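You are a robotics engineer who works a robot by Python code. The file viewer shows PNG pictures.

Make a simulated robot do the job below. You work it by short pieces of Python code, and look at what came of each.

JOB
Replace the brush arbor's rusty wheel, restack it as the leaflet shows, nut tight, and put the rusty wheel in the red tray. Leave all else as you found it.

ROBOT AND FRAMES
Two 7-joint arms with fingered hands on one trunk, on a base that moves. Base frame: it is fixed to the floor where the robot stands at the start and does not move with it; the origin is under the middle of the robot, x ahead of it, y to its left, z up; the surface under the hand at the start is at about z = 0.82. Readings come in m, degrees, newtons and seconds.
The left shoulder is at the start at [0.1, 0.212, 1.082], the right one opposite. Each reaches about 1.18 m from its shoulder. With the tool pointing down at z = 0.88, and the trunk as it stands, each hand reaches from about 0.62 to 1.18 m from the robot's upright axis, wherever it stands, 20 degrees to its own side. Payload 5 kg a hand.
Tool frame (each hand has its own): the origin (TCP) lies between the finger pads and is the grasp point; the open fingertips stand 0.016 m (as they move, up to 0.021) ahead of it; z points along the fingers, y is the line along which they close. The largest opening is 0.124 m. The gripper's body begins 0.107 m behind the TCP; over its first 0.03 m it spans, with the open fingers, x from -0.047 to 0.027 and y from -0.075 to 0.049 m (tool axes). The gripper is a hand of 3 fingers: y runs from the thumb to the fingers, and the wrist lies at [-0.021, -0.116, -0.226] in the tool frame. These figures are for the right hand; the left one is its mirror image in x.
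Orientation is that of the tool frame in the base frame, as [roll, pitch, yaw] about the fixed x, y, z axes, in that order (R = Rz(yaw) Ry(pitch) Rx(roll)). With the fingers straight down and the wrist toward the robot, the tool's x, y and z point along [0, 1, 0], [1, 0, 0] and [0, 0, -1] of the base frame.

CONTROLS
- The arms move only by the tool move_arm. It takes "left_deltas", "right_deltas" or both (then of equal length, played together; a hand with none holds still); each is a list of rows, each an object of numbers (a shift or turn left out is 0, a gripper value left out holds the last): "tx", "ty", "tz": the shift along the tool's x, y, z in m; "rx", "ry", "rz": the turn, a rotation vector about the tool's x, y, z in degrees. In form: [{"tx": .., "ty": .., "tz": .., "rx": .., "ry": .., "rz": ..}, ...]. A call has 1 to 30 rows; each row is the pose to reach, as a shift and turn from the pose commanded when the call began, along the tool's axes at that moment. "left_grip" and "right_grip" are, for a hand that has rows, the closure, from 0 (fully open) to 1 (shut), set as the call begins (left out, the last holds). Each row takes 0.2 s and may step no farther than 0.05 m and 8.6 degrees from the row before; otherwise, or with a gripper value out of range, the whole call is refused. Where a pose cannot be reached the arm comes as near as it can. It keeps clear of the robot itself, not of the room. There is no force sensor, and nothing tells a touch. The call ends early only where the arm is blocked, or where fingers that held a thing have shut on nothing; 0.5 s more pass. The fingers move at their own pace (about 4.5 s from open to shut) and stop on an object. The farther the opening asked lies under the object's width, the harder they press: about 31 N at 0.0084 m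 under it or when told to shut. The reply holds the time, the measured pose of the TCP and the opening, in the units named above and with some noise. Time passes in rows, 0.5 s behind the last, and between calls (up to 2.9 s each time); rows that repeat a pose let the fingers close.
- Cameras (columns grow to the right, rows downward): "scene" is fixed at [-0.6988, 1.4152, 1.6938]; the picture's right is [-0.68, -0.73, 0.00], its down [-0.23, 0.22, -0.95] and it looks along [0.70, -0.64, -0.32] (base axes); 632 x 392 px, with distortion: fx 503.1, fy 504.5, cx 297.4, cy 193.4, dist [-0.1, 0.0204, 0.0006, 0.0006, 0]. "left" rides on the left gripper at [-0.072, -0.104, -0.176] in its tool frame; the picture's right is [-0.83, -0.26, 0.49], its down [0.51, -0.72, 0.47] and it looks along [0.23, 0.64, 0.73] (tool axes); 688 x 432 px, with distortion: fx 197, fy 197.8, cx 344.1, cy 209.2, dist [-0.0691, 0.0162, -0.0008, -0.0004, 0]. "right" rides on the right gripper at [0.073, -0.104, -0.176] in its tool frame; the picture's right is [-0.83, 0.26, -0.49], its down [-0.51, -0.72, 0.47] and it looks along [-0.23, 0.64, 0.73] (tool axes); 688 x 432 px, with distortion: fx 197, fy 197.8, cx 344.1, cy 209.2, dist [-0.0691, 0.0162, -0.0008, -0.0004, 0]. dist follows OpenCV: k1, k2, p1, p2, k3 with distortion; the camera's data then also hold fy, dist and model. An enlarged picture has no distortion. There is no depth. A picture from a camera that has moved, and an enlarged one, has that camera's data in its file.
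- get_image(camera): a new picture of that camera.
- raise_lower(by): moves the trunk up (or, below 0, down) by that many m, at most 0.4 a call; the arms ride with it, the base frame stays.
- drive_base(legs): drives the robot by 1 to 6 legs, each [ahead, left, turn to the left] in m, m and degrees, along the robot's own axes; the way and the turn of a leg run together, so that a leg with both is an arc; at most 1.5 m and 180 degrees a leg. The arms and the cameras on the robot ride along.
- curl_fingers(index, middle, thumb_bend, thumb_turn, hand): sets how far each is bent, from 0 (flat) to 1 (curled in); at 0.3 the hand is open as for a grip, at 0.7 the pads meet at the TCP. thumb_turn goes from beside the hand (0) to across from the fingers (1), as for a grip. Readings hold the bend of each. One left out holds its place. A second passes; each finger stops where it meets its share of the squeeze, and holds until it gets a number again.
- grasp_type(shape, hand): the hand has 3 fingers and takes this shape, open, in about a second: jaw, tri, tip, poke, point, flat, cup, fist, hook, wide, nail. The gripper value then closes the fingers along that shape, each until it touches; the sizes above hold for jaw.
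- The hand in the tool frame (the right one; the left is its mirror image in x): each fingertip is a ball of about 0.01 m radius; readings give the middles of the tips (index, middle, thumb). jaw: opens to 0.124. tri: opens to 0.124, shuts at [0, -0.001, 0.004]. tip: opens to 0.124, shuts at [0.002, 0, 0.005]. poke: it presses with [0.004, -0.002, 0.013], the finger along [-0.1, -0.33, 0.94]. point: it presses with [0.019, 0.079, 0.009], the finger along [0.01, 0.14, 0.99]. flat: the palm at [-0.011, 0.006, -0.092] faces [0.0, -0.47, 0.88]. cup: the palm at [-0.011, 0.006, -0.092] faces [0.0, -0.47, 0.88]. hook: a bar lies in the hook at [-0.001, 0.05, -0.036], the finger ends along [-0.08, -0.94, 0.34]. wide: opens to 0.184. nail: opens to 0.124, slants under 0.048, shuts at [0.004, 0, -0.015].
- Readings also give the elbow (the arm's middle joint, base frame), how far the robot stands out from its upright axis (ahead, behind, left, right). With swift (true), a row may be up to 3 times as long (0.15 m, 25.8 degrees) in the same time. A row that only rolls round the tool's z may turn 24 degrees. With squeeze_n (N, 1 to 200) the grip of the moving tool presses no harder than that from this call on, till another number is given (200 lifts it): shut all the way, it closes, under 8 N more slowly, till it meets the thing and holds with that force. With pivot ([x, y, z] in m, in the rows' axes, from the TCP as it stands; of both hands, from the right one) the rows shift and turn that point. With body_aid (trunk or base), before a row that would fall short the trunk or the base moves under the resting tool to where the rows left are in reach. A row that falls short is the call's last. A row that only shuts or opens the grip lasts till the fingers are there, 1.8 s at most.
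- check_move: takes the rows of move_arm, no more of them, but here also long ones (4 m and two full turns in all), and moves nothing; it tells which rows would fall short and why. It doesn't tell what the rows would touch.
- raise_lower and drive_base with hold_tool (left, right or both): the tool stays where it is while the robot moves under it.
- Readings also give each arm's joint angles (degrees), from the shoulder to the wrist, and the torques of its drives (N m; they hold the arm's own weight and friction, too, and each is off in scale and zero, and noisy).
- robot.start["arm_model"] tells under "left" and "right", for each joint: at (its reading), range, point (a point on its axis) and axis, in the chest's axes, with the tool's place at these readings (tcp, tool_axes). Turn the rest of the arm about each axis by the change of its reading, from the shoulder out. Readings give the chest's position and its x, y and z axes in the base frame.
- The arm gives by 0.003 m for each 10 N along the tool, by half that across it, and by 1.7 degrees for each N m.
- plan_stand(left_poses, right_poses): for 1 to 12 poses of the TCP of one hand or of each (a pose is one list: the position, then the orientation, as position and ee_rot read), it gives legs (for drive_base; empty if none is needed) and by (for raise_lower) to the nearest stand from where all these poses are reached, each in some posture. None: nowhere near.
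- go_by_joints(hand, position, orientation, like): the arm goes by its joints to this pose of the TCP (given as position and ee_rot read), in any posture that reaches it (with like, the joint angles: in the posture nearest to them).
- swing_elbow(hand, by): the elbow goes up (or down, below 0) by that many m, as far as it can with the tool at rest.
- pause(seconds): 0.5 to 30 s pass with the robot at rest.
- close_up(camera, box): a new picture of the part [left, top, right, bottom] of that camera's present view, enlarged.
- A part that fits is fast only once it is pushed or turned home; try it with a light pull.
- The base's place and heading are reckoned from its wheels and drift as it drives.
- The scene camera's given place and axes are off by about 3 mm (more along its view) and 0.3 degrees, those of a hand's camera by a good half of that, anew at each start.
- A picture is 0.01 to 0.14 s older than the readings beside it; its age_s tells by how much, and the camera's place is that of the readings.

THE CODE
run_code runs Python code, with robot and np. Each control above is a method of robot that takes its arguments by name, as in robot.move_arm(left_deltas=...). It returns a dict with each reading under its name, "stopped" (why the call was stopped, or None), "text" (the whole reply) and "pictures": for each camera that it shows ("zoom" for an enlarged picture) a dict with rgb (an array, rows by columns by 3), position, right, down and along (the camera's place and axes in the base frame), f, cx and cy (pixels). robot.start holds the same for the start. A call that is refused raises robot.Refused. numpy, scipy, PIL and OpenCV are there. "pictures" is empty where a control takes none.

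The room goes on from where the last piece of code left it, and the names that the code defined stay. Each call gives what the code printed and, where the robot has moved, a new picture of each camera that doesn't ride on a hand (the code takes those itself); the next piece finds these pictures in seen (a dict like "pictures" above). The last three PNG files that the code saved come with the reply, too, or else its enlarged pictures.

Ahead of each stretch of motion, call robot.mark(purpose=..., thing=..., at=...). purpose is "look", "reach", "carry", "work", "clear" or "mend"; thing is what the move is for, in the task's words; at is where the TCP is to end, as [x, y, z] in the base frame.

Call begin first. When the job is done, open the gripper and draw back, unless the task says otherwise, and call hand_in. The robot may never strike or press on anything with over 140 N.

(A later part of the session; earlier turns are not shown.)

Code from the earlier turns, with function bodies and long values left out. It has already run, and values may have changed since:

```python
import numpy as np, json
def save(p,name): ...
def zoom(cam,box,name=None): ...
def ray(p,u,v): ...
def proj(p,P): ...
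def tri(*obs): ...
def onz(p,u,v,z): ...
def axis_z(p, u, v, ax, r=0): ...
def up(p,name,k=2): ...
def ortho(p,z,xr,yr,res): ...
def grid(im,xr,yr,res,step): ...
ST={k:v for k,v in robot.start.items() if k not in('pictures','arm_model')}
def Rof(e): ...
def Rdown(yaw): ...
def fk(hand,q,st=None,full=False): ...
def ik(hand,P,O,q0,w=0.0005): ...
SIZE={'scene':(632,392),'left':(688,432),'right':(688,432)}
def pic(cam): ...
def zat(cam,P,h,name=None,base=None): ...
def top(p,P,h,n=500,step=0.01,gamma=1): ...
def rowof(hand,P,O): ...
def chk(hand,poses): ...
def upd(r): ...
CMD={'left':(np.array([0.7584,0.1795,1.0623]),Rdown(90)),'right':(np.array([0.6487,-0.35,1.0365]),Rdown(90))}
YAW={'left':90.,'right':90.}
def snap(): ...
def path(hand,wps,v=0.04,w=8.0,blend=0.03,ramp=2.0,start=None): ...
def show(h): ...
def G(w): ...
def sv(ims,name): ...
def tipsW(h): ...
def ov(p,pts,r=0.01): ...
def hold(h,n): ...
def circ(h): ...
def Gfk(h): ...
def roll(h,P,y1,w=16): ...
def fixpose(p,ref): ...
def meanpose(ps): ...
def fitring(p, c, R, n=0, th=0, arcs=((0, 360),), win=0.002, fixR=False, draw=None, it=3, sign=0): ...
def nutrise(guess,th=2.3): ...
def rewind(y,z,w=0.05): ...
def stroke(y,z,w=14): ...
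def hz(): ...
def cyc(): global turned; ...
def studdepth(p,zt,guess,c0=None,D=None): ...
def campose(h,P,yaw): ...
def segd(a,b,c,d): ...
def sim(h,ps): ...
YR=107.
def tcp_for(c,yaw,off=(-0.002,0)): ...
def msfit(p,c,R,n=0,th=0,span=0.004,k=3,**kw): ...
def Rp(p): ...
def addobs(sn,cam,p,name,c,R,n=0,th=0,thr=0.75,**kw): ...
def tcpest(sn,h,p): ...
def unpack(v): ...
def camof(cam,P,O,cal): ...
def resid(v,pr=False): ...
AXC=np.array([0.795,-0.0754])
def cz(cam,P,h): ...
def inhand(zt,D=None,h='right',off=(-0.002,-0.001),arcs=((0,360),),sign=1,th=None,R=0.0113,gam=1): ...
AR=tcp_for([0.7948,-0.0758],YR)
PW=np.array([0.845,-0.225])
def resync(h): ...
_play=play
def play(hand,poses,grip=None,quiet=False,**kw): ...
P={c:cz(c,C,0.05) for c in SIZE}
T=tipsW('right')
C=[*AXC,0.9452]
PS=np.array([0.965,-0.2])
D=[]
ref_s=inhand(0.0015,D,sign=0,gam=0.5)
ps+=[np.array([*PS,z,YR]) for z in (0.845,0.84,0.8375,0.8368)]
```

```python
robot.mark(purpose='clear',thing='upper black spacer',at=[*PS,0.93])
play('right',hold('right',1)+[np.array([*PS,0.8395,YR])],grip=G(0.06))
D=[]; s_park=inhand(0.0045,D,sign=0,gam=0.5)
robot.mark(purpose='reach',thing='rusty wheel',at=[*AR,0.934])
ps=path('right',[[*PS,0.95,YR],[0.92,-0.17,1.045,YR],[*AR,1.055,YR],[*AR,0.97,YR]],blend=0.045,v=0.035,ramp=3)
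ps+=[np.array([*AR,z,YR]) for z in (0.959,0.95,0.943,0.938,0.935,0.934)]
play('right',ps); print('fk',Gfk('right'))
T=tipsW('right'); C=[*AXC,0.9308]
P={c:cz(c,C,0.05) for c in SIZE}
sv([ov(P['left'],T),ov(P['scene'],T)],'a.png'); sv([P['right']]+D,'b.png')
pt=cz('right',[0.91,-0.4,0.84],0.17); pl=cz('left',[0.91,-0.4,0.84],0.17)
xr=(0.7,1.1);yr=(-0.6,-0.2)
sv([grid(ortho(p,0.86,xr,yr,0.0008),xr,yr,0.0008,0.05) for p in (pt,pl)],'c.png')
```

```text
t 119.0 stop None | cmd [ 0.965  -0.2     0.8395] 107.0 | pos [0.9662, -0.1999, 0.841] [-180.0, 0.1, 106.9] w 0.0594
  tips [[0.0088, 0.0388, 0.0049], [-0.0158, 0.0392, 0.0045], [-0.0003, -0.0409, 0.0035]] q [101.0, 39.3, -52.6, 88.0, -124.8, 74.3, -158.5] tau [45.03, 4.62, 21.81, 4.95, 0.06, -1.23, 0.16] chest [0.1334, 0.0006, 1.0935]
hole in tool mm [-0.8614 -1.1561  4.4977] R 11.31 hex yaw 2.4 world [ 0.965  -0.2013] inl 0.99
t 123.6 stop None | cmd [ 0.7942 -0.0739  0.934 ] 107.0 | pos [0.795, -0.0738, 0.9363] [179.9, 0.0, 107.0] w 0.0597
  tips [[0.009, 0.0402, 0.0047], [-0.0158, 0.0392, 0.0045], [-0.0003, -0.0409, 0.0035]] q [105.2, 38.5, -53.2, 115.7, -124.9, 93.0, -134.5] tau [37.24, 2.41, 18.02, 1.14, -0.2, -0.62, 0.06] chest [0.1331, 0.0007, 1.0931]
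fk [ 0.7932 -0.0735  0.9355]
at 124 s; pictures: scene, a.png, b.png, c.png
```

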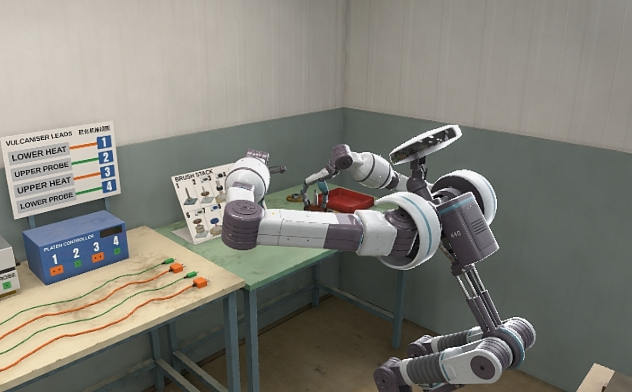

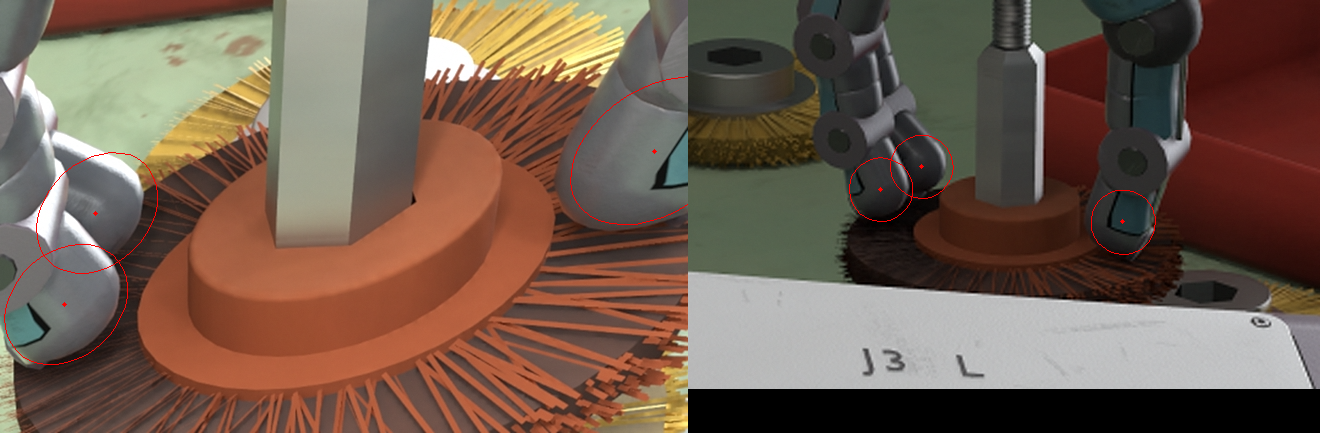

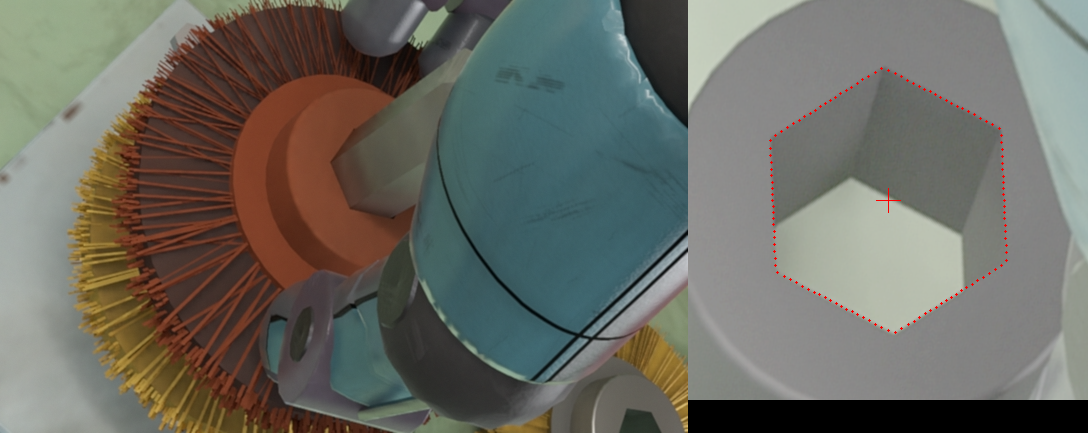

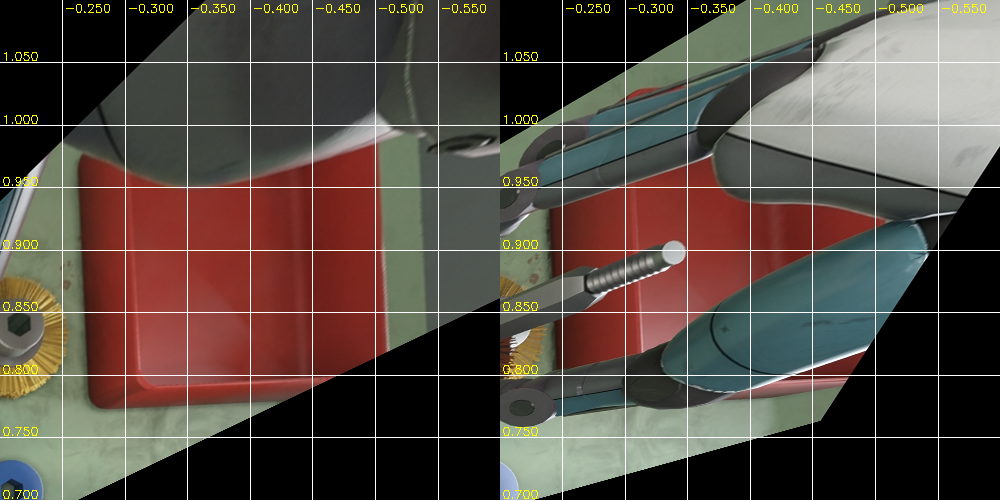

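```python
play('right',[np.array([*AR,0.935,YR])]*5,grip=1.0,squeeze_n=20); print(circ('right'),'fk',Gfk('right'))
assert 0.029<ST['right_width']<0.037
PT=np.array([0.92,-0.402])
robot.mark(purpose='carry',thing='rusty wheel (to the red tray)',at=[*PT,0.852])
play('right',path('right',[[*AR,1.045,YR]],v=0.012,ramp=3)); print('fk',Gfk('right'))
D=[]; t,x=inhand(0.004,D,sign=0)
sv([cz('scene',[*AXC,1.02],0.06)]+D,'a.png')
assert 0.029<ST['right_width']<0.04 and np.linalg.norm(t[:2]-[-0.002,-0.001])<0.004
ps=path('right',[[*AR,1.065,YR],[0.905,-0.37,1.03,93],[*PT,0.94,90],[*PT,0.87,90]],blend=0.05,v=0.035,ramp=3)
ps+=[np.array([*PT,z,90]) for z in (0.862,0.857,0.854,0.8525)]
play('right',ps); print('fk',Gfk('right')); inhand(0.004,D,sign=0)
sv([cz('right',[*PT,0.83],0.12),cz('scene',[*PT,0.85],0.12)],'b.png')
sv([cz('left',[*AXC,0.93],0.1),cz('scene',[*AXC,0.94],0.08)],'c.png')
```

```text
t 125.1 stop None | cmd [ 0.7942 -0.0739  0.935 ] 107.0 | pos [0.7952, -0.0735, 0.9367] [-180.0, 0.0, 106.9] w 0.0358
  tips [[0.0085, 0.0259, 0.0051], [-0.0158, 0.0258, 0.0052], [0.0001, -0.032, 0.004]] q [105.3, 38.4, -53.2, 115.7, -124.8, 93.1, -134.4] tau [37.99, 2.31, 19.07, 2.01, -0.37, -0.87, 0.06] chest [0.1334, 0.0007, 1.093]
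(array([-0.0035, -0.0019]), np.float64(0.030305671840141542)) fk [ 0.7929 -0.0724  0.9361]
t 127.9 stop None | cmd [ 0.7942 -0.0739  1.045 ] 107.0 | pos [0.7951, -0.0738, 1.0463] [180.0, 0.0, 107.0] w 0.0331
  tips [[0.0093, 0.0266, 0.0053], [-0.0163, 0.0247, 0.005], [0.0005, -0.0303, 0.0036]] q [114.4, 35.4, -49.7, 111.5, -117.8, 100.3, -135.6] tau [43.18, 0.55, 21.95, -0.18, -0.48, -1.44, 0.31] chest [0.1337, 0.0006, 1.0933]
fk [ 0.7937 -0.0734  1.0449]
hole in tool mm [-1.3686 -0.3227  4.    ] R 11.29 hex yaw 2.4 world [ 0.7949 -0.0754] inl 0.99
t 132.0 stop None | cmd [ 0.92   -0.402   0.8525] 90.0 | pos [0.9199, -0.4031, 0.8551] [179.9, -0.1, 89.9] w 0.0331
  tips [[0.0087, 0.0247, 0.0048], [-0.0163, 0.0247, 0.005], [0.0005, -0.0303, 0.0036]] q [96.2, 55.9, -46.8, 92.6, -123.3, 74.5, -152.3] tau [35.83, 9.65, 20.4, 3.86, 0.01, -1.16, 0.12] chest [0.1332, 0.0007, 1.0933]
fk [ 0.9194 -0.4025  0.8546]
hole in tool mm [-1.5468 -0.1576  4.0025] R 11.31 hex yaw -14.5 world [ 0.9201 -0.4045] inl 1.0
at 132 s; pictures: scene, a.png, b.png, c.png
```

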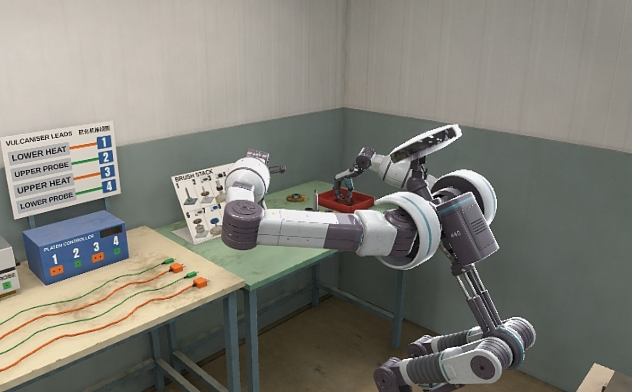

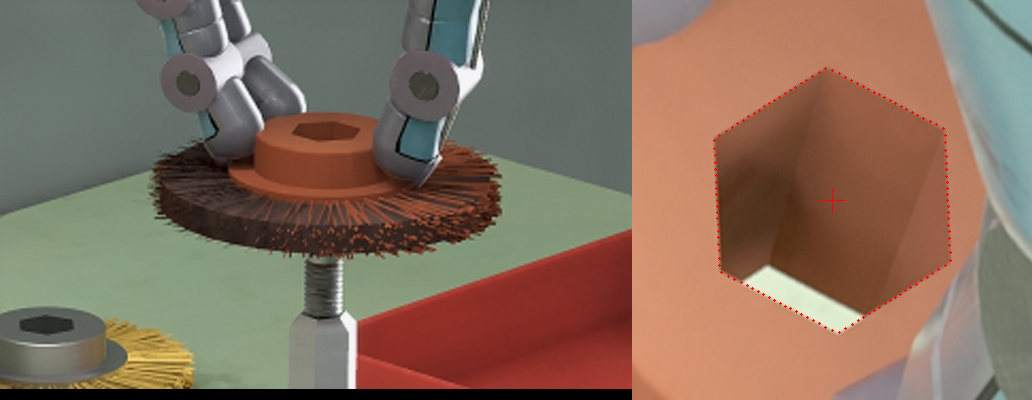

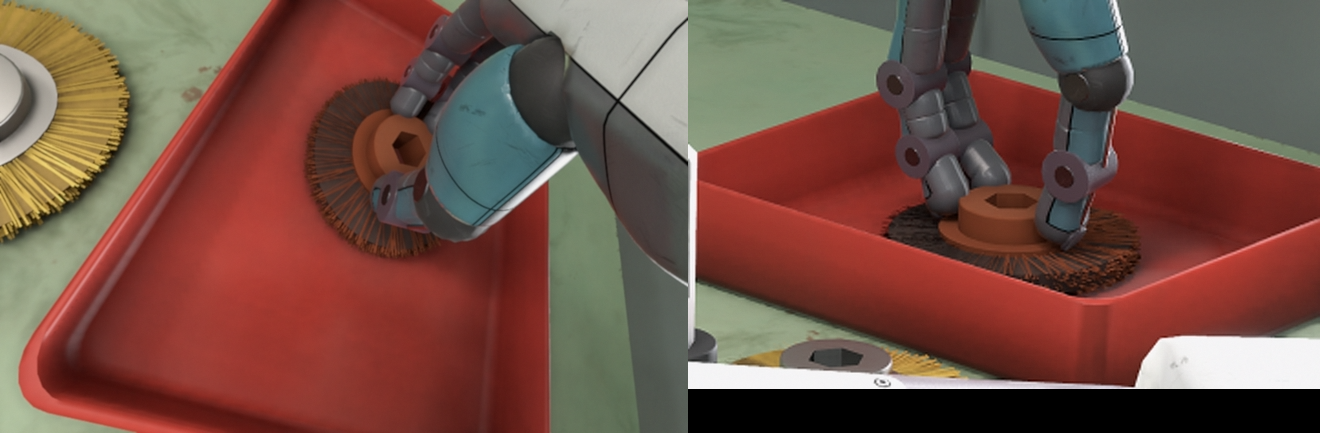

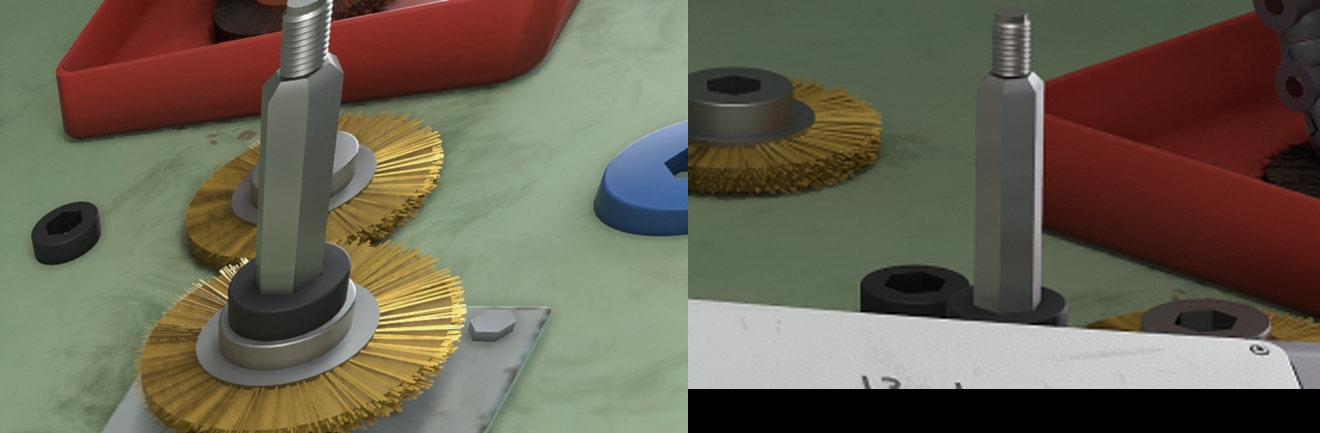

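```python
robot.mark(purpose='clear',thing='rusty wheel',at=[*PT,0.92])
play('right',[np.array([*PT,z,90]) for z in (0.8545,0.855,0.856,0.857,0.859)],grip=G(0.062))
YN=63.6; PN=tcp_for([1.138,-0.2744],YN)
robot.mark(purpose='reach',thing='new wheel',at=[*PN,0.85])
ps=path('right',[[*PT,0.94,88],[*PN,0.94,YN],[*PN,0.882,YN]],blend=0.045,v=0.032,ramp=3)
ps+=[np.array([*PN,z,YN]) for z in (0.875,0.871)]
play('right',ps); print('fk',Gfk('right'))
D=[]; t,x=inhand(0.025,D,th=18.8)
T=tipsW('right'); C=[1.138,-0.2744,0.846]
P={c:cz(c,C,0.06) for c in SIZE}
sv([ov(P['left'],T),ov(P['scene'],T)],'a.png'); sv([P['right']]+D,'b.png')
```

```text
t 133.5 stop None | cmd [ 0.92  -0.402  0.859] 90.0 | pos [0.921, -0.4024, 0.8594] [-180.0, -0.1, 89.9] w 0.0602
  tips [[0.009, 0.0406, 0.005], [-0.0166, 0.0397, 0.0056], [-0.0002, -0.0429, 0.0047]] q [96.5, 55.9, -46.7, 92.7, -123.1, 74.8, -152.3] tau [38.44, 9.34, 22.57, 3.76, 0.0, -1.38, 0.27] chest [0.1335, 0.0006, 1.0932]
t 137.2 stop None | cmd [ 1.1389 -0.2726  0.871 ] 63.6 | pos [1.1401, -0.2721, 0.8705] [-179.8, 0.0, 63.8] w 0.0613
  tips [[0.009, 0.0406, 0.005], [-0.0166, 0.0397, 0.0056], [0.0003, -0.0417, 0.0037]] q [116.7, 21.2, -60.1, 45.6, -141.6, 75.6, -133.9] tau [55.4, 0.74, 14.14, 5.98, -0.33, -1.01, 0.21] chest [0.1335, 0.0005, 1.0932]
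fk [ 1.1379 -0.2725  0.8707]
hole in tool mm [-3.3367  0.6668 24.9961] R 11.34 hex yaw 18.9 world [ 1.1386 -0.2759] inl 1.0
at 137 s; pictures: scene, a.png, b.png
```

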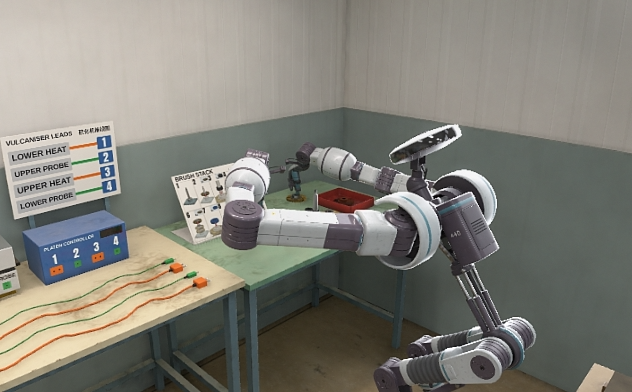

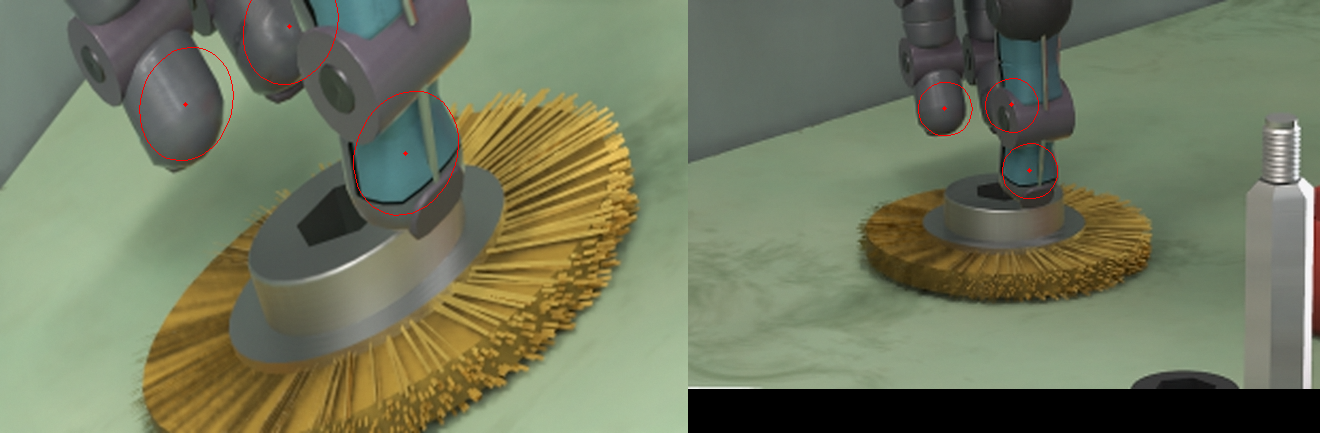

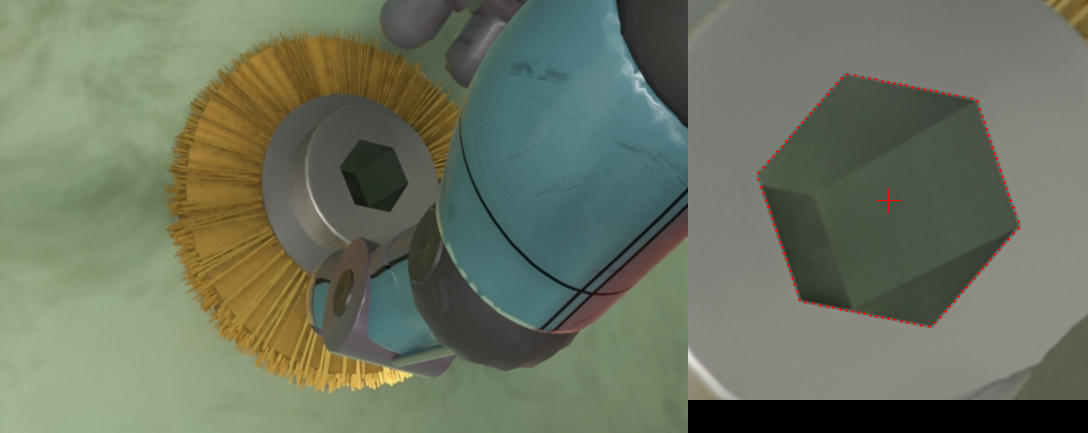

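```python
def shiftto(t,want=(-0.0016,-0.0004),h='right'): return CMD[h][0][:2]+(CMD[h][1]@np.array([t[0]-want[0],t[1]-want[1],0]))[:2]
PN=shiftto(t)
play('right',path('right',[[*PN,0.8502,YN]],v=0.007)); print('fk',Gfk('right'))
play('right',hold('right',1),grip=1.0,squeeze_n=20); print(circ('right'),'fk',Gfk('right'))
D=[]; t,x=inhand(0.004,D,th=18.8)
assert 0.029<ST['right_width']<0.037
yaw=YN+(62.2-x[3]); Q=tcp_for([0.7948,-0.0756],yaw,t[:2]); print(yaw,Q)
robot.mark(purpose='carry',thing='new wheel',at=[*Q,0.935])
ps=[np.array([*PN,z,YN]) for z in (0.854,0.863)]
ps+=path('right',[[*PN,0.93,YN+4],[0.93,-0.16,1.06,95],[*Q,1.065,yaw],[*Q,1.05,yaw]],start=ps[-1],blend=0.05,v=0.032,ramp=3)
ps+=[np.array([*Q,z,yaw]) for z in (1.046,1.043,1.041)]
play('right',ps); print('fk',Gfk('right'))
t,x=inhand(0.004,D)
C=[*AXC,1.015]; P={c:cz(c,C,0.06) for c in SIZE}
sv([P['left'],P['scene']],'a.png'); sv([P['right']]+D,'b.png')
```

```text
t 138.4 stop None | cmd [ 1.1391 -0.2746  0.8502] 63.6 | pos [1.139, -0.2752, 0.8497] [-179.9, 0.0, 63.8] w 0.0614
  tips [[0.009, 0.0406, 0.005], [-0.0166, 0.0397, 0.0056], [0.0003, -0.0417, 0.0037]] q [115.4, 21.5, -60.5, 45.8, -141.8, 74.2, -133.2] tau [53.79, 0.93, 13.48, 6.12, -0.16, -1.11, 0.19] chest [0.1333, 0.0006, 1.0932]
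fk [ 1.1378 -0.2744  0.85  ]
t 140.2 stop None | cmd [ 1.1391 -0.2746  0.8502] 63.6 | pos [1.1387, -0.2748, 0.8497] [-179.8, 0.0, 63.8] w 0.0348
  tips [[0.0089, 0.0263, 0.0054], [-0.0151, 0.0241, 0.0035], [-0.0002, -0.0298, 0.0027]] q [115.5, 21.5, -60.5, 45.8, -141.7, 74.3, -133.3] tau [55.14, 0.16, 14.99, 5.17, -0.26, -1.36, 0.07] chest [0.1333, 0.0007, 1.0932]
(array([-0.0007, -0.0009]), np.float64(0.02887434366778496)) fk [ 1.1376 -0.274   0.8513]
hole in tool mm [-1.5971  0.1651  3.9964] R 11.32 hex yaw 19.2 world [ 1.1386 -0.2762] inl 1.0
106.60772480872691 [ 0.7942 -0.0741]
t 145.2 stop None | cmd [ 0.7942 -0.0741  1.041 ] 106.6 | pos [0.7965, -0.0755, 1.041] [-179.9, 0.3, 106.7] w 0.0322
  tips [[0.0089, 0.0263, 0.0054], [-0.0158, 0.0254, 0.0053], [0.0011, -0.0296, 0.0041]] q [115.5, 36.4, -51.6, 111.7, -117.2, 99.0, -134.8] tau [43.56, -0.71, 22.42, 0.69, -0.47, -1.42, 0.13] chest [0.135, -0.0013, 1.0938]
fk [ 0.7954 -0.0766  1.0424]
hole in tool mm [-0.7964  0.1668  3.9917] R 11.25 hex yaw 1.1 world [ 0.796  -0.0759] inl 0.93
at 145 s; pictures: scene, a.png, b.png
```

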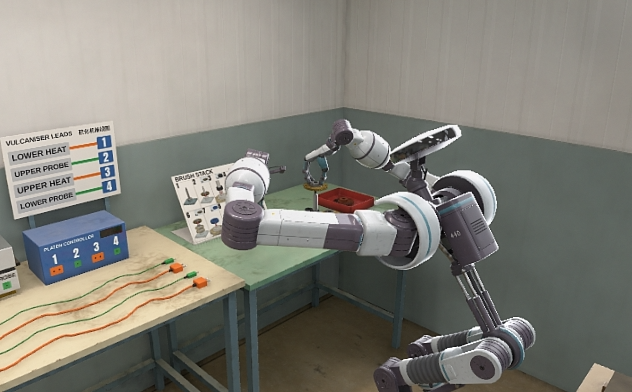

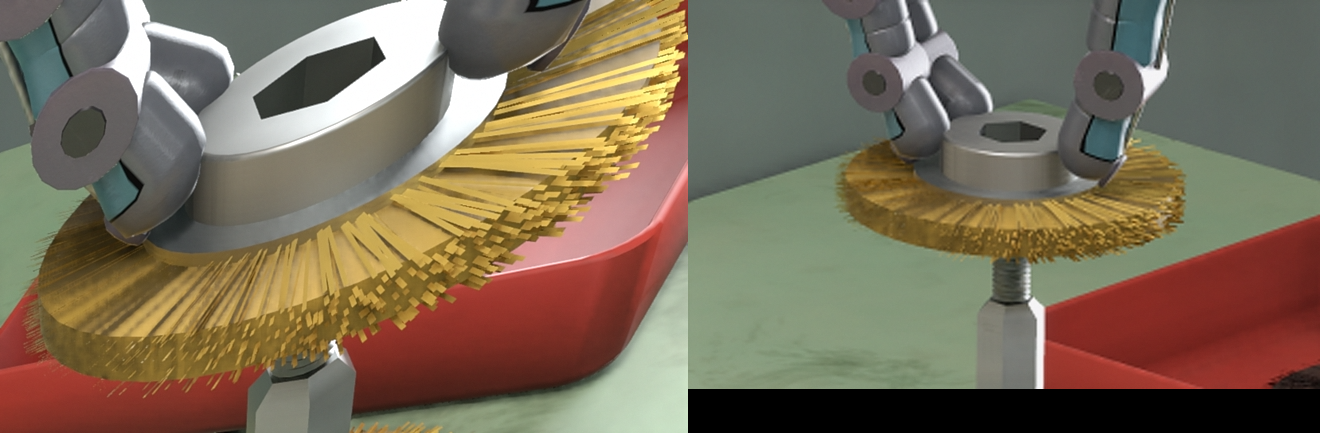

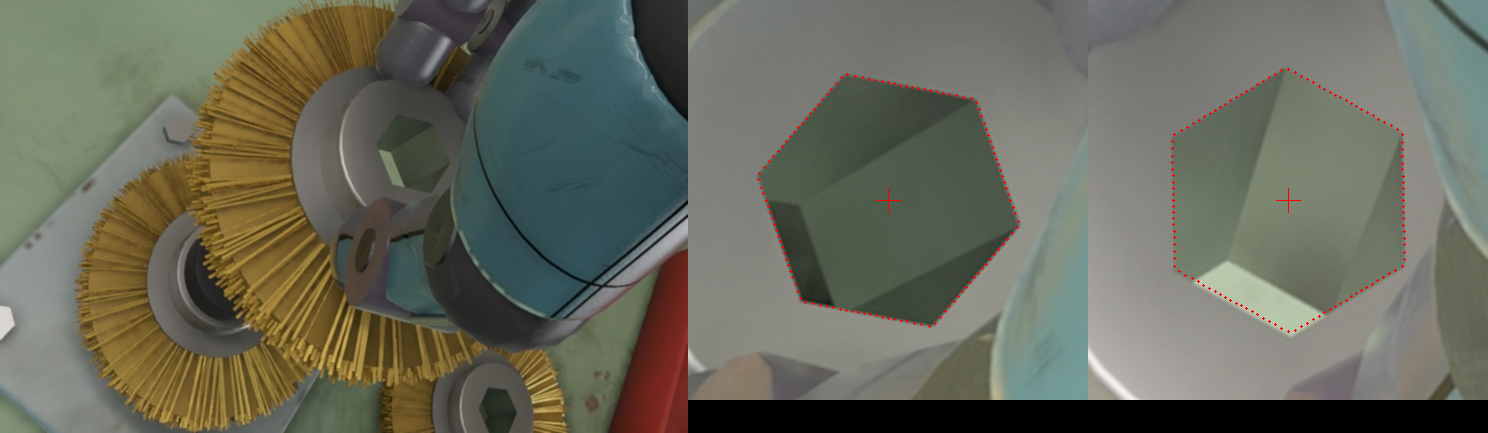

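```python
yaw+=0.9; Q=tcp_for([0.7945,-0.0755],yaw,t[:2])
play('right',path('right',[[*Q,1.012,yaw]],v=0.008)); print('fk',Gfk('right'))
def studrel(zt,D,**kw):
    t,x=inhand(zt,D,**kw); p=cz('right',[*AXC,1.0017],0.03)
    y,i=msfit(p,[*AXC,1.0017],0.005,span=0.0015,win=0.0012,draw=D)
    print('stud',y[:3],i,'stud-hole mm',(y[:2]-x[:2])*1000); return y[:2]-x[:2],x
D=[]; d,x=studrel(0.004,D)
C=[*AXC,0.995]; P={c:cz(c,C,0.06) for c in SIZE}
sv([P['left'],P['scene']],'a.png'); sv([P['right']]+D,'b.png')
```

```text
t 146.7 stop None | cmd [ 0.7941 -0.0748  1.012 ] 107.5 | pos [0.7955, -0.0755, 1.012] [-179.9, 0.2, 107.7] w 0.032
  tips [[0.0089, 0.0263, 0.0054], [-0.0158, 0.0254, 0.0053], [0.0011, -0.0296, 0.0041]] q [112.2, 37.1, -51.7, 112.9, -119.0, 97.1, -135.7] tau [42.12, 0.45, 23.15, 1.82, -0.45, -1.56, 0.14] chest [0.1342, -0.0004, 1.0935]
fk [ 0.7954 -0.0761  1.0107]
hole in tool mm [-0.7871  0.0937  3.9936] R 11.33 hex yaw 2.2 world [ 0.7952 -0.0759] inl 0.98
stud [ 0.7945 -0.0753  0.005 ] 0.97 stud-hole mm [-0.6468  0.554 ]
at 147 s; pictures: scene, a.png, b.png
```

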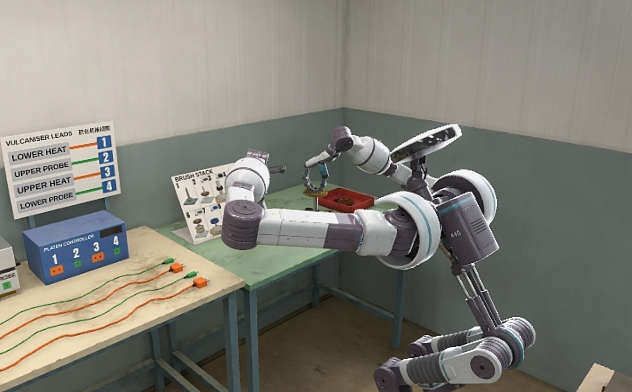

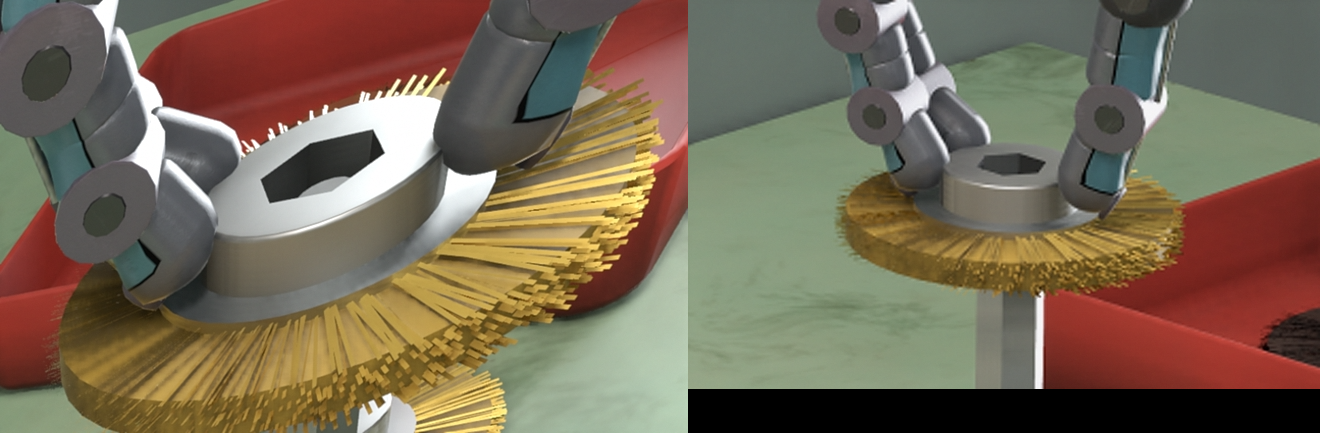

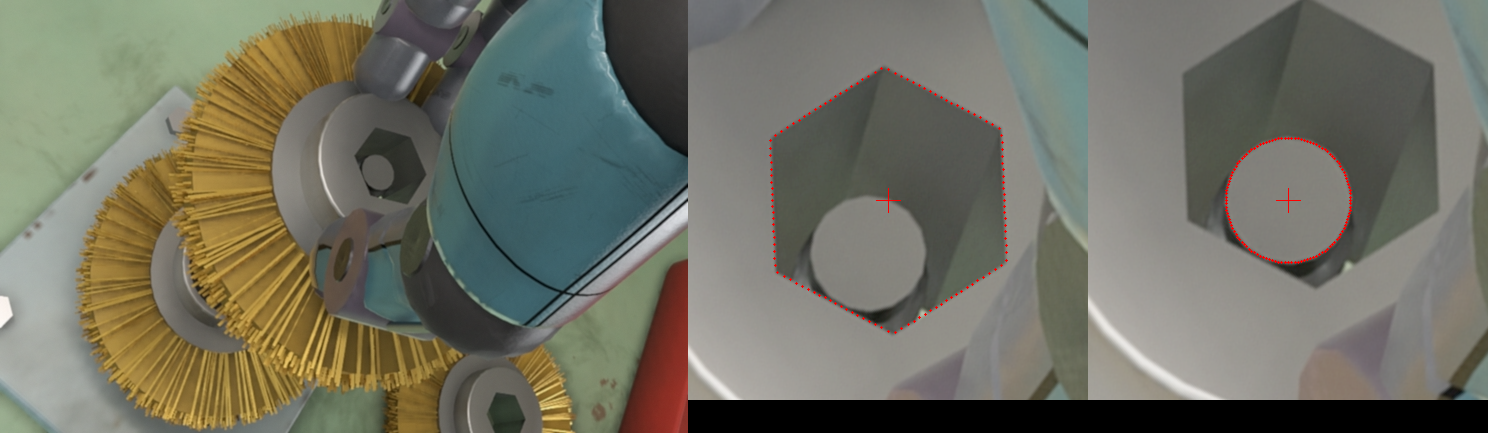

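```python
Q=Q+d*0.8
def zmeas(h='right'): return (ST[h+'_position'][2]+Gfk(h)[2])/2
play('right',[np.array([*Q,z,yaw]) for z in (1.009,1.006,1.003,0.999,0.995)]); print('z',zmeas())
D=[]; t2,x=inhand(0.004,D,arcs=((0,290),))
if zmeas()<0.998 and np.linalg.norm(t2-t)<0.0015:
    play('right',path('right',[[*Q,0.9335,yaw]],v=0.009,ramp=3)); print('z',zmeas()); inhand(0.004,D,arcs=((60,250),),sign=0)
C=[*AXC,CMD['right'][0][2]-0.015]; P={c:cz(c,C,0.06) for c in SIZE}
sv([P['left'],P['scene']],'a.png'); sv([P['right']]+D,'b.png')
```

```text
t 147.9 stop None | cmd [ 0.7936 -0.0743  0.995 ] 107.5 | pos [0.7938, -0.0749, 0.9946] [-179.8, 0.1, 107.7] w 0.0323
  tips [[0.0089, 0.0263, 0.0054], [-0.0158, 0.0254, 0.0053], [0.0011, -0.0296, 0.0041]] q [110.8, 37.6, -52.3, 113.8, -119.9, 96.1, -135.3] tau [43.18, 2.64, 23.36, 0.45, -0.72, -1.38, 0.31] chest [0.1342, -0.0003, 1.0935]
z 0.9939228728170446
hole in tool mm [-0.8066 -0.057   3.9944] R 11.27 hex yaw 2.2 world [ 0.7941 -0.0755] inl 0.92
t 150.0 stop None | cmd [ 0.7936 -0.0743  0.9335] 107.5 | pos [0.7931, -0.074, 0.9364] [-180.0, 0.1, 107.7] w 0.0323
  tips [[0.0089, 0.0263, 0.0054], [-0.0158, 0.0254, 0.0053], [-0.0013, -0.0296, 0.0044]] q [106.2, 39.3, -54.5, 115.7, -123.9, 91.8, -134.7] tau [37.67, 3.41, 19.71, 1.0, -0.09, -0.12, 0.01] chest [0.1337, -0.0001, 1.0936]
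z 0.9362919676350865
hole in tool mm [-0.9355  0.2825  3.9972] R 11.32 hex yaw 2.7 world [ 0.7943 -0.0755] inl 0.97
at 150 s; pictures: scene, a.png, b.png
```

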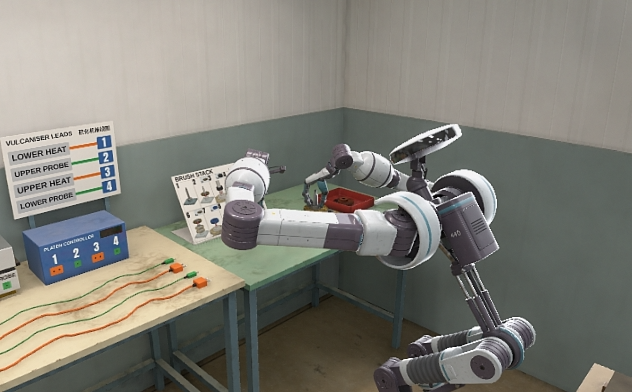

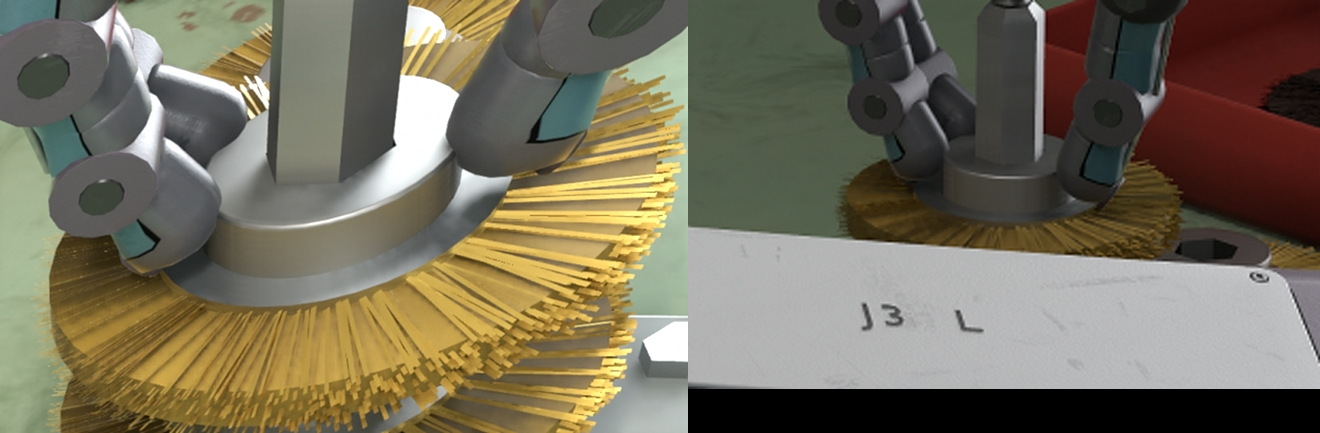

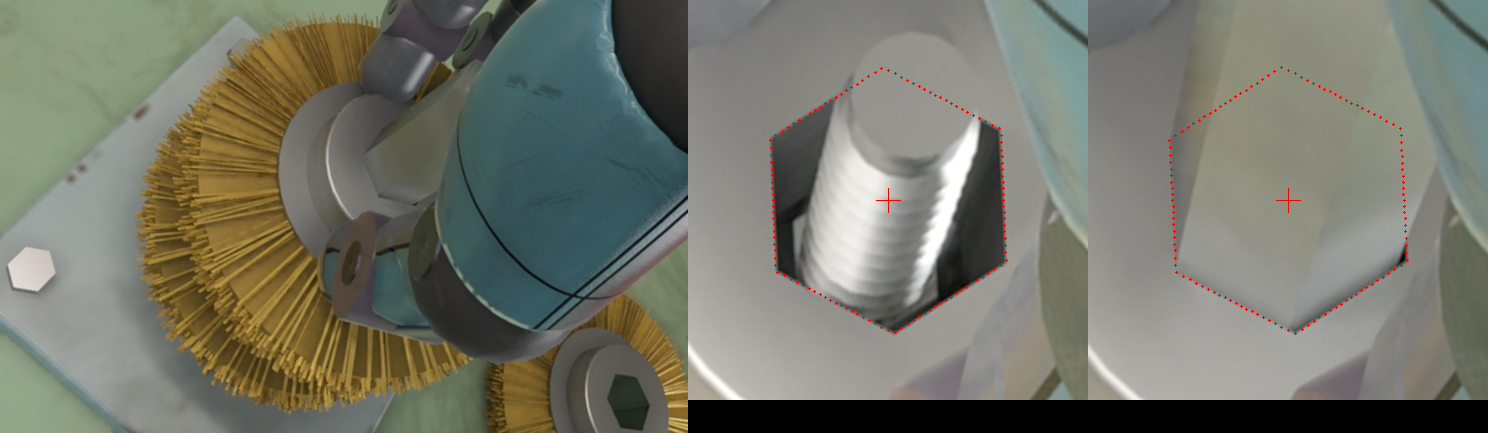

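```python
robot.mark(purpose='clear',thing='new wheel',at=[*Q,1.04])
play('right',[np.array([*Q,z,yaw]) for z in (0.936,0.937,0.938,0.94,0.944)],grip=G(0.058))
PS2=tcp_for(s_park[1][:2],YR,(-0.0018,-0.0003))
robot.mark(purpose='reach',thing='upper black spacer',at=[*PS2,0.8375])
ps=path('right',[[*Q,1.06,YR],[0.93,-0.175,1.03,YR],[*PS2,0.94,YR],[*PS2,0.87,YR]],blend=0.04,v=0.035,ramp=3)
ps+=[np.array([*PS2,z,YR]) for z in (0.862,0.857,0.855)]
play('right',ps); print('fk',Gfk('right'))
D=[]; t,x=inhand(0.02,D,sign=0,gam=0.5)
sv([cz('left',[*AXC,0.92],0.08),cz('scene',[*AXC,0.9308],0.05)],'a.png')
assert np.linalg.norm(t[:2])<0.006
PS2=shiftto(t,(-0.0018,0)); ys=YR+x[3]-2.4
play('right',path('right',[[*PS2,0.8378,ys]],v=0.007)); print('z',zmeas())
play('right',hold('right',1),grip=1.0,squeeze_n=14); print(circ('right'),'z',zmeas())
t,x=inhand(0.003,D,sign=0,gam=0.5)
sv([cz('left',[*PS2,0.83],0.06)]+D,'b.png')
```

```text
t 151.4 stop None | cmd [ 0.7936 -0.0743  0.944 ] 107.5 | pos [0.7937, -0.0749, 0.9429] [-179.9, 0.2, 107.7] w 0.0564
  tips [[0.008, 0.0395, 0.0051], [-0.0157, 0.0378, 0.0051], [0.0007, -0.0401, 0.0042]] q [106.9, 39.1, -54.3, 115.5, -123.2, 92.4, -134.7] tau [40.0, 1.99, 20.75, 1.58, -0.32, -1.2, 0.14] chest [0.134, -0.0004, 1.0935]
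t 155.2 stop None | cmd [ 0.9648 -0.1995  0.855 ] 107.0 | pos [0.9651, -0.1985, 0.8548] [-179.9, 0.1, 107.2] w 0.0572
  tips [[0.008, 0.0395, 0.0051], [-0.015, 0.0384, 0.0042], [0.0006, -0.0398, 0.0035]] q [103.4, 39.9, -54.3, 88.2, -123.0, 74.5, -158.1] tau [44.84, 5.94, 22.58, 4.7, -0.01, -1.44, 0.27] chest [0.1364, -0.0003, 1.0934]
fk [ 0.9668 -0.1994  0.8557]
hole in tool mm [-1.8969 -0.176  19.999 ] R 11.31 hex yaw 2.4 world [ 0.9656 -0.2012] inl 0.99
t 156.3 stop None | cmd [ 0.9646 -0.1997  0.8378] 107.0 | pos [0.9671, -0.1998, 0.8383] [-179.9, 0.1, 107.2] w 0.0572
  tips [[0.008, 0.0395, 0.0051], [-0.015, 0.0384, 0.0042], [0.0006, -0.0398, 0.0035]] q [101.8, 39.7, -53.8, 88.1, -124.0, 73.7, -158.3] tau [45.0, 4.08, 21.93, 5.36, 0.1, -1.48, 0.06] chest [0.1364, -0.0004, 1.0937]
z 0.8390238983103473
t 158.2 stop None | cmd [ 0.9646 -0.1997  0.8378] 107.0 | pos [0.967, -0.1997, 0.8383] [-179.9, 0.1, 107.2] w 0.0287
  tips [[0.0094, 0.0223, 0.0054], [-0.0151, 0.0233, 0.0043], [-0.0017, -0.0274, 0.0032]] q [101.8, 39.7, -53.8, 88.1, -124.0, 73.7, -158.3] tau [45.07, 4.13, 21.45, 4.19, 0.07, -1.33, 0.1] chest [0.1364, -0.0003, 1.0937]
(array([-0.0038, -0.0008]), np.float64(0.026645918377645936)) z 0.8390238983103473
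hole in tool mm [-1.7128 -0.1774  2.9981] R 11.24 hex yaw 3.9 world [ 0.9658 -0.2014] inl 0.97
at 158 s; pictures: scene, a.png, b.png
```

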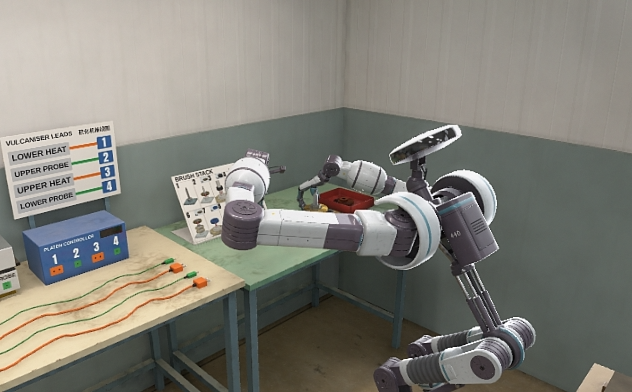

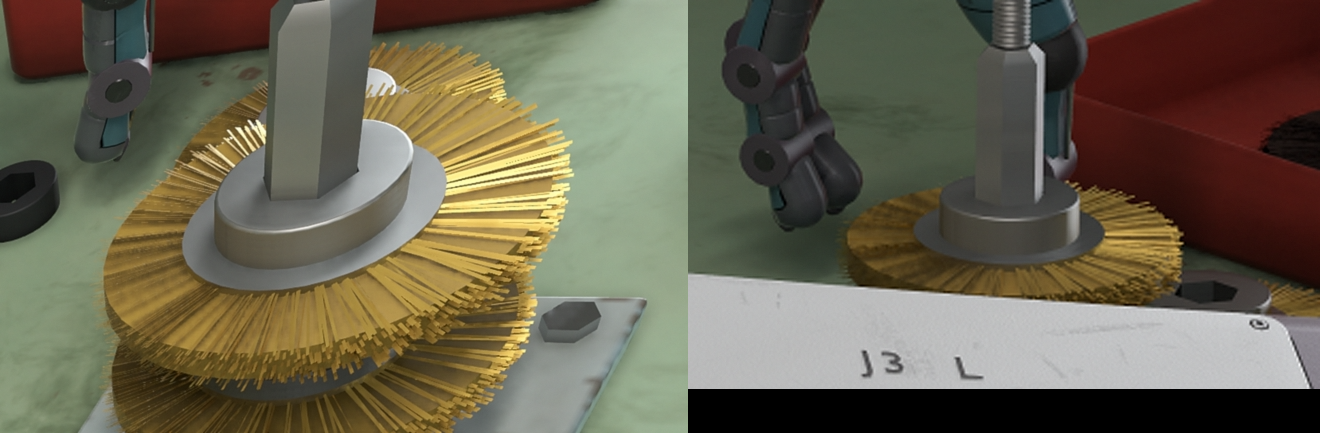

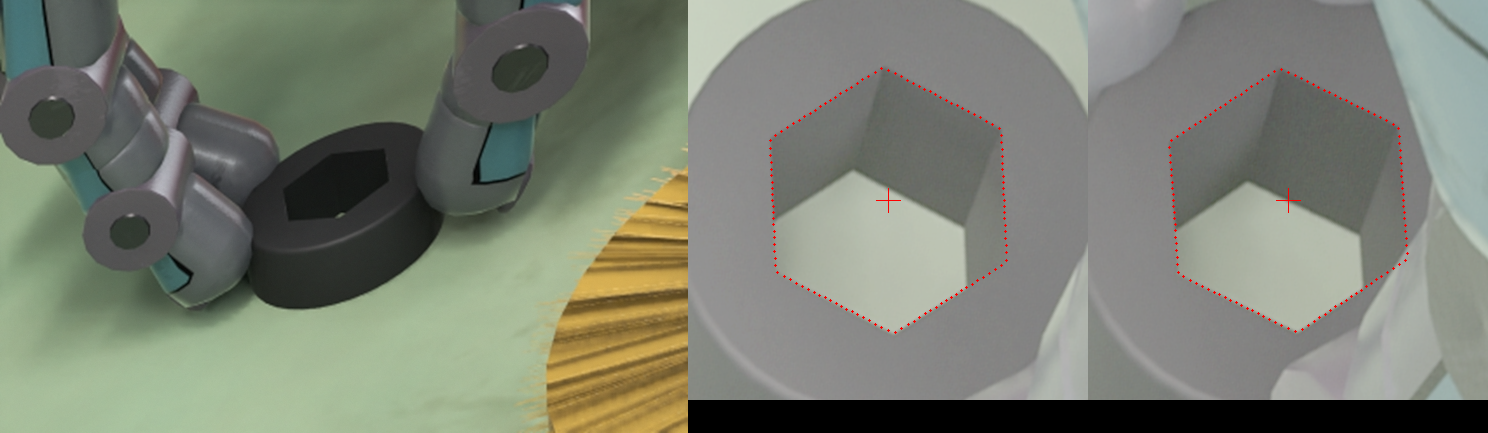

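```python
AIM=np.array([0.7941,-0.0752])
yaw=ys+(2.3-x[3]); Q=tcp_for(AIM,yaw,t[:2])
robot.mark(purpose='carry',thing='upper black spacer',at=[*Q,0.948])
ps=[np.array([*PS2,z,ys]) for z in (0.842,0.852)]
ps+=path('right',[[*PS2,0.95,ys],[0.91,-0.16,1.05,yaw],[*Q,1.055,yaw],[*Q,1.039,yaw]],start=ps[-1],blend=0.045,v=0.032,ramp=3)
ps+=[np.array([*Q,z,yaw]) for z in (1.034,1.031,1.029)]
play('right',ps); D=[]; t,x=inhand(0.003,D,sign=0,gam=0.5)
sv([cz('left',[*AXC,1.01],0.05),cz('scene',[*AXC,1.01],0.05)],'c.png')
assert np.linalg.norm(x[:2]-AXC)<0.003 and abs(x[3]-2.3)<4
yaw+=2.3-x[3]; Q=tcp_for(AIM,yaw,t[:2])
play('right',path('right',[[*Q,1.002,yaw]],v=0.008))
d,x=studrel(0.003,D,sign=0,gam=0.5)
C=[*AXC,0.995]; P={c:cz(c,C,0.05) for c in SIZE}
sv([P['left'],P['scene']],'a.png'); sv(D,'b.png')
```

```text
t 162.3 stop None | cmd [ 0.7938 -0.0735  1.029 ] 105.4 | pos [0.7957, -0.0745, 1.0298] [-179.8, -0.3, 105.2] w 0.0271
  tips [[0.0094, 0.0223, 0.0054], [-0.016, 0.023, 0.0044], [-0.0017, -0.0274, 0.0032]] q [114.0, 36.3, -51.6, 112.3, -118.7, 99.2, -133.3] tau [41.16, 0.83, 20.95, 0.89, -0.33, -1.23, 0.24] chest [0.1353, -0.0004, 1.0944]
hole in tool mm [-1.821  -0.5494  2.9994] R 11.34 hex yaw 1.2 world [ 0.7951 -0.0761] inl 0.95
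t 163.7 stop None | cmd [ 0.7941 -0.0733  1.002 ] 106.5 | pos [0.7938, -0.0733, 1.0026] [-179.9, -0.2, 106.3] w 0.0271
  tips [[0.0094, 0.0223, 0.0054], [-0.016, 0.023, 0.0044], [-0.0017, -0.0274, 0.0032]] q [111.8, 37.2, -52.4, 113.5, -119.8, 97.0, -133.9] tau [41.06, 1.45, 20.62, 1.15, -0.39, -1.21, 0.16] chest [0.1352, -0.0003, 1.0944]
hole in tool mm [-1.8442 -0.4802  2.9993] R 11.29 hex yaw 2.4 world [ 0.7945 -0.0755] inl 0.93
stud [ 0.7955 -0.076   0.005 ] 0.95 stud-hole mm [ 1.0144 -0.5141]
at 164 s; pictures: scene, c.png, a.png, b.png
```

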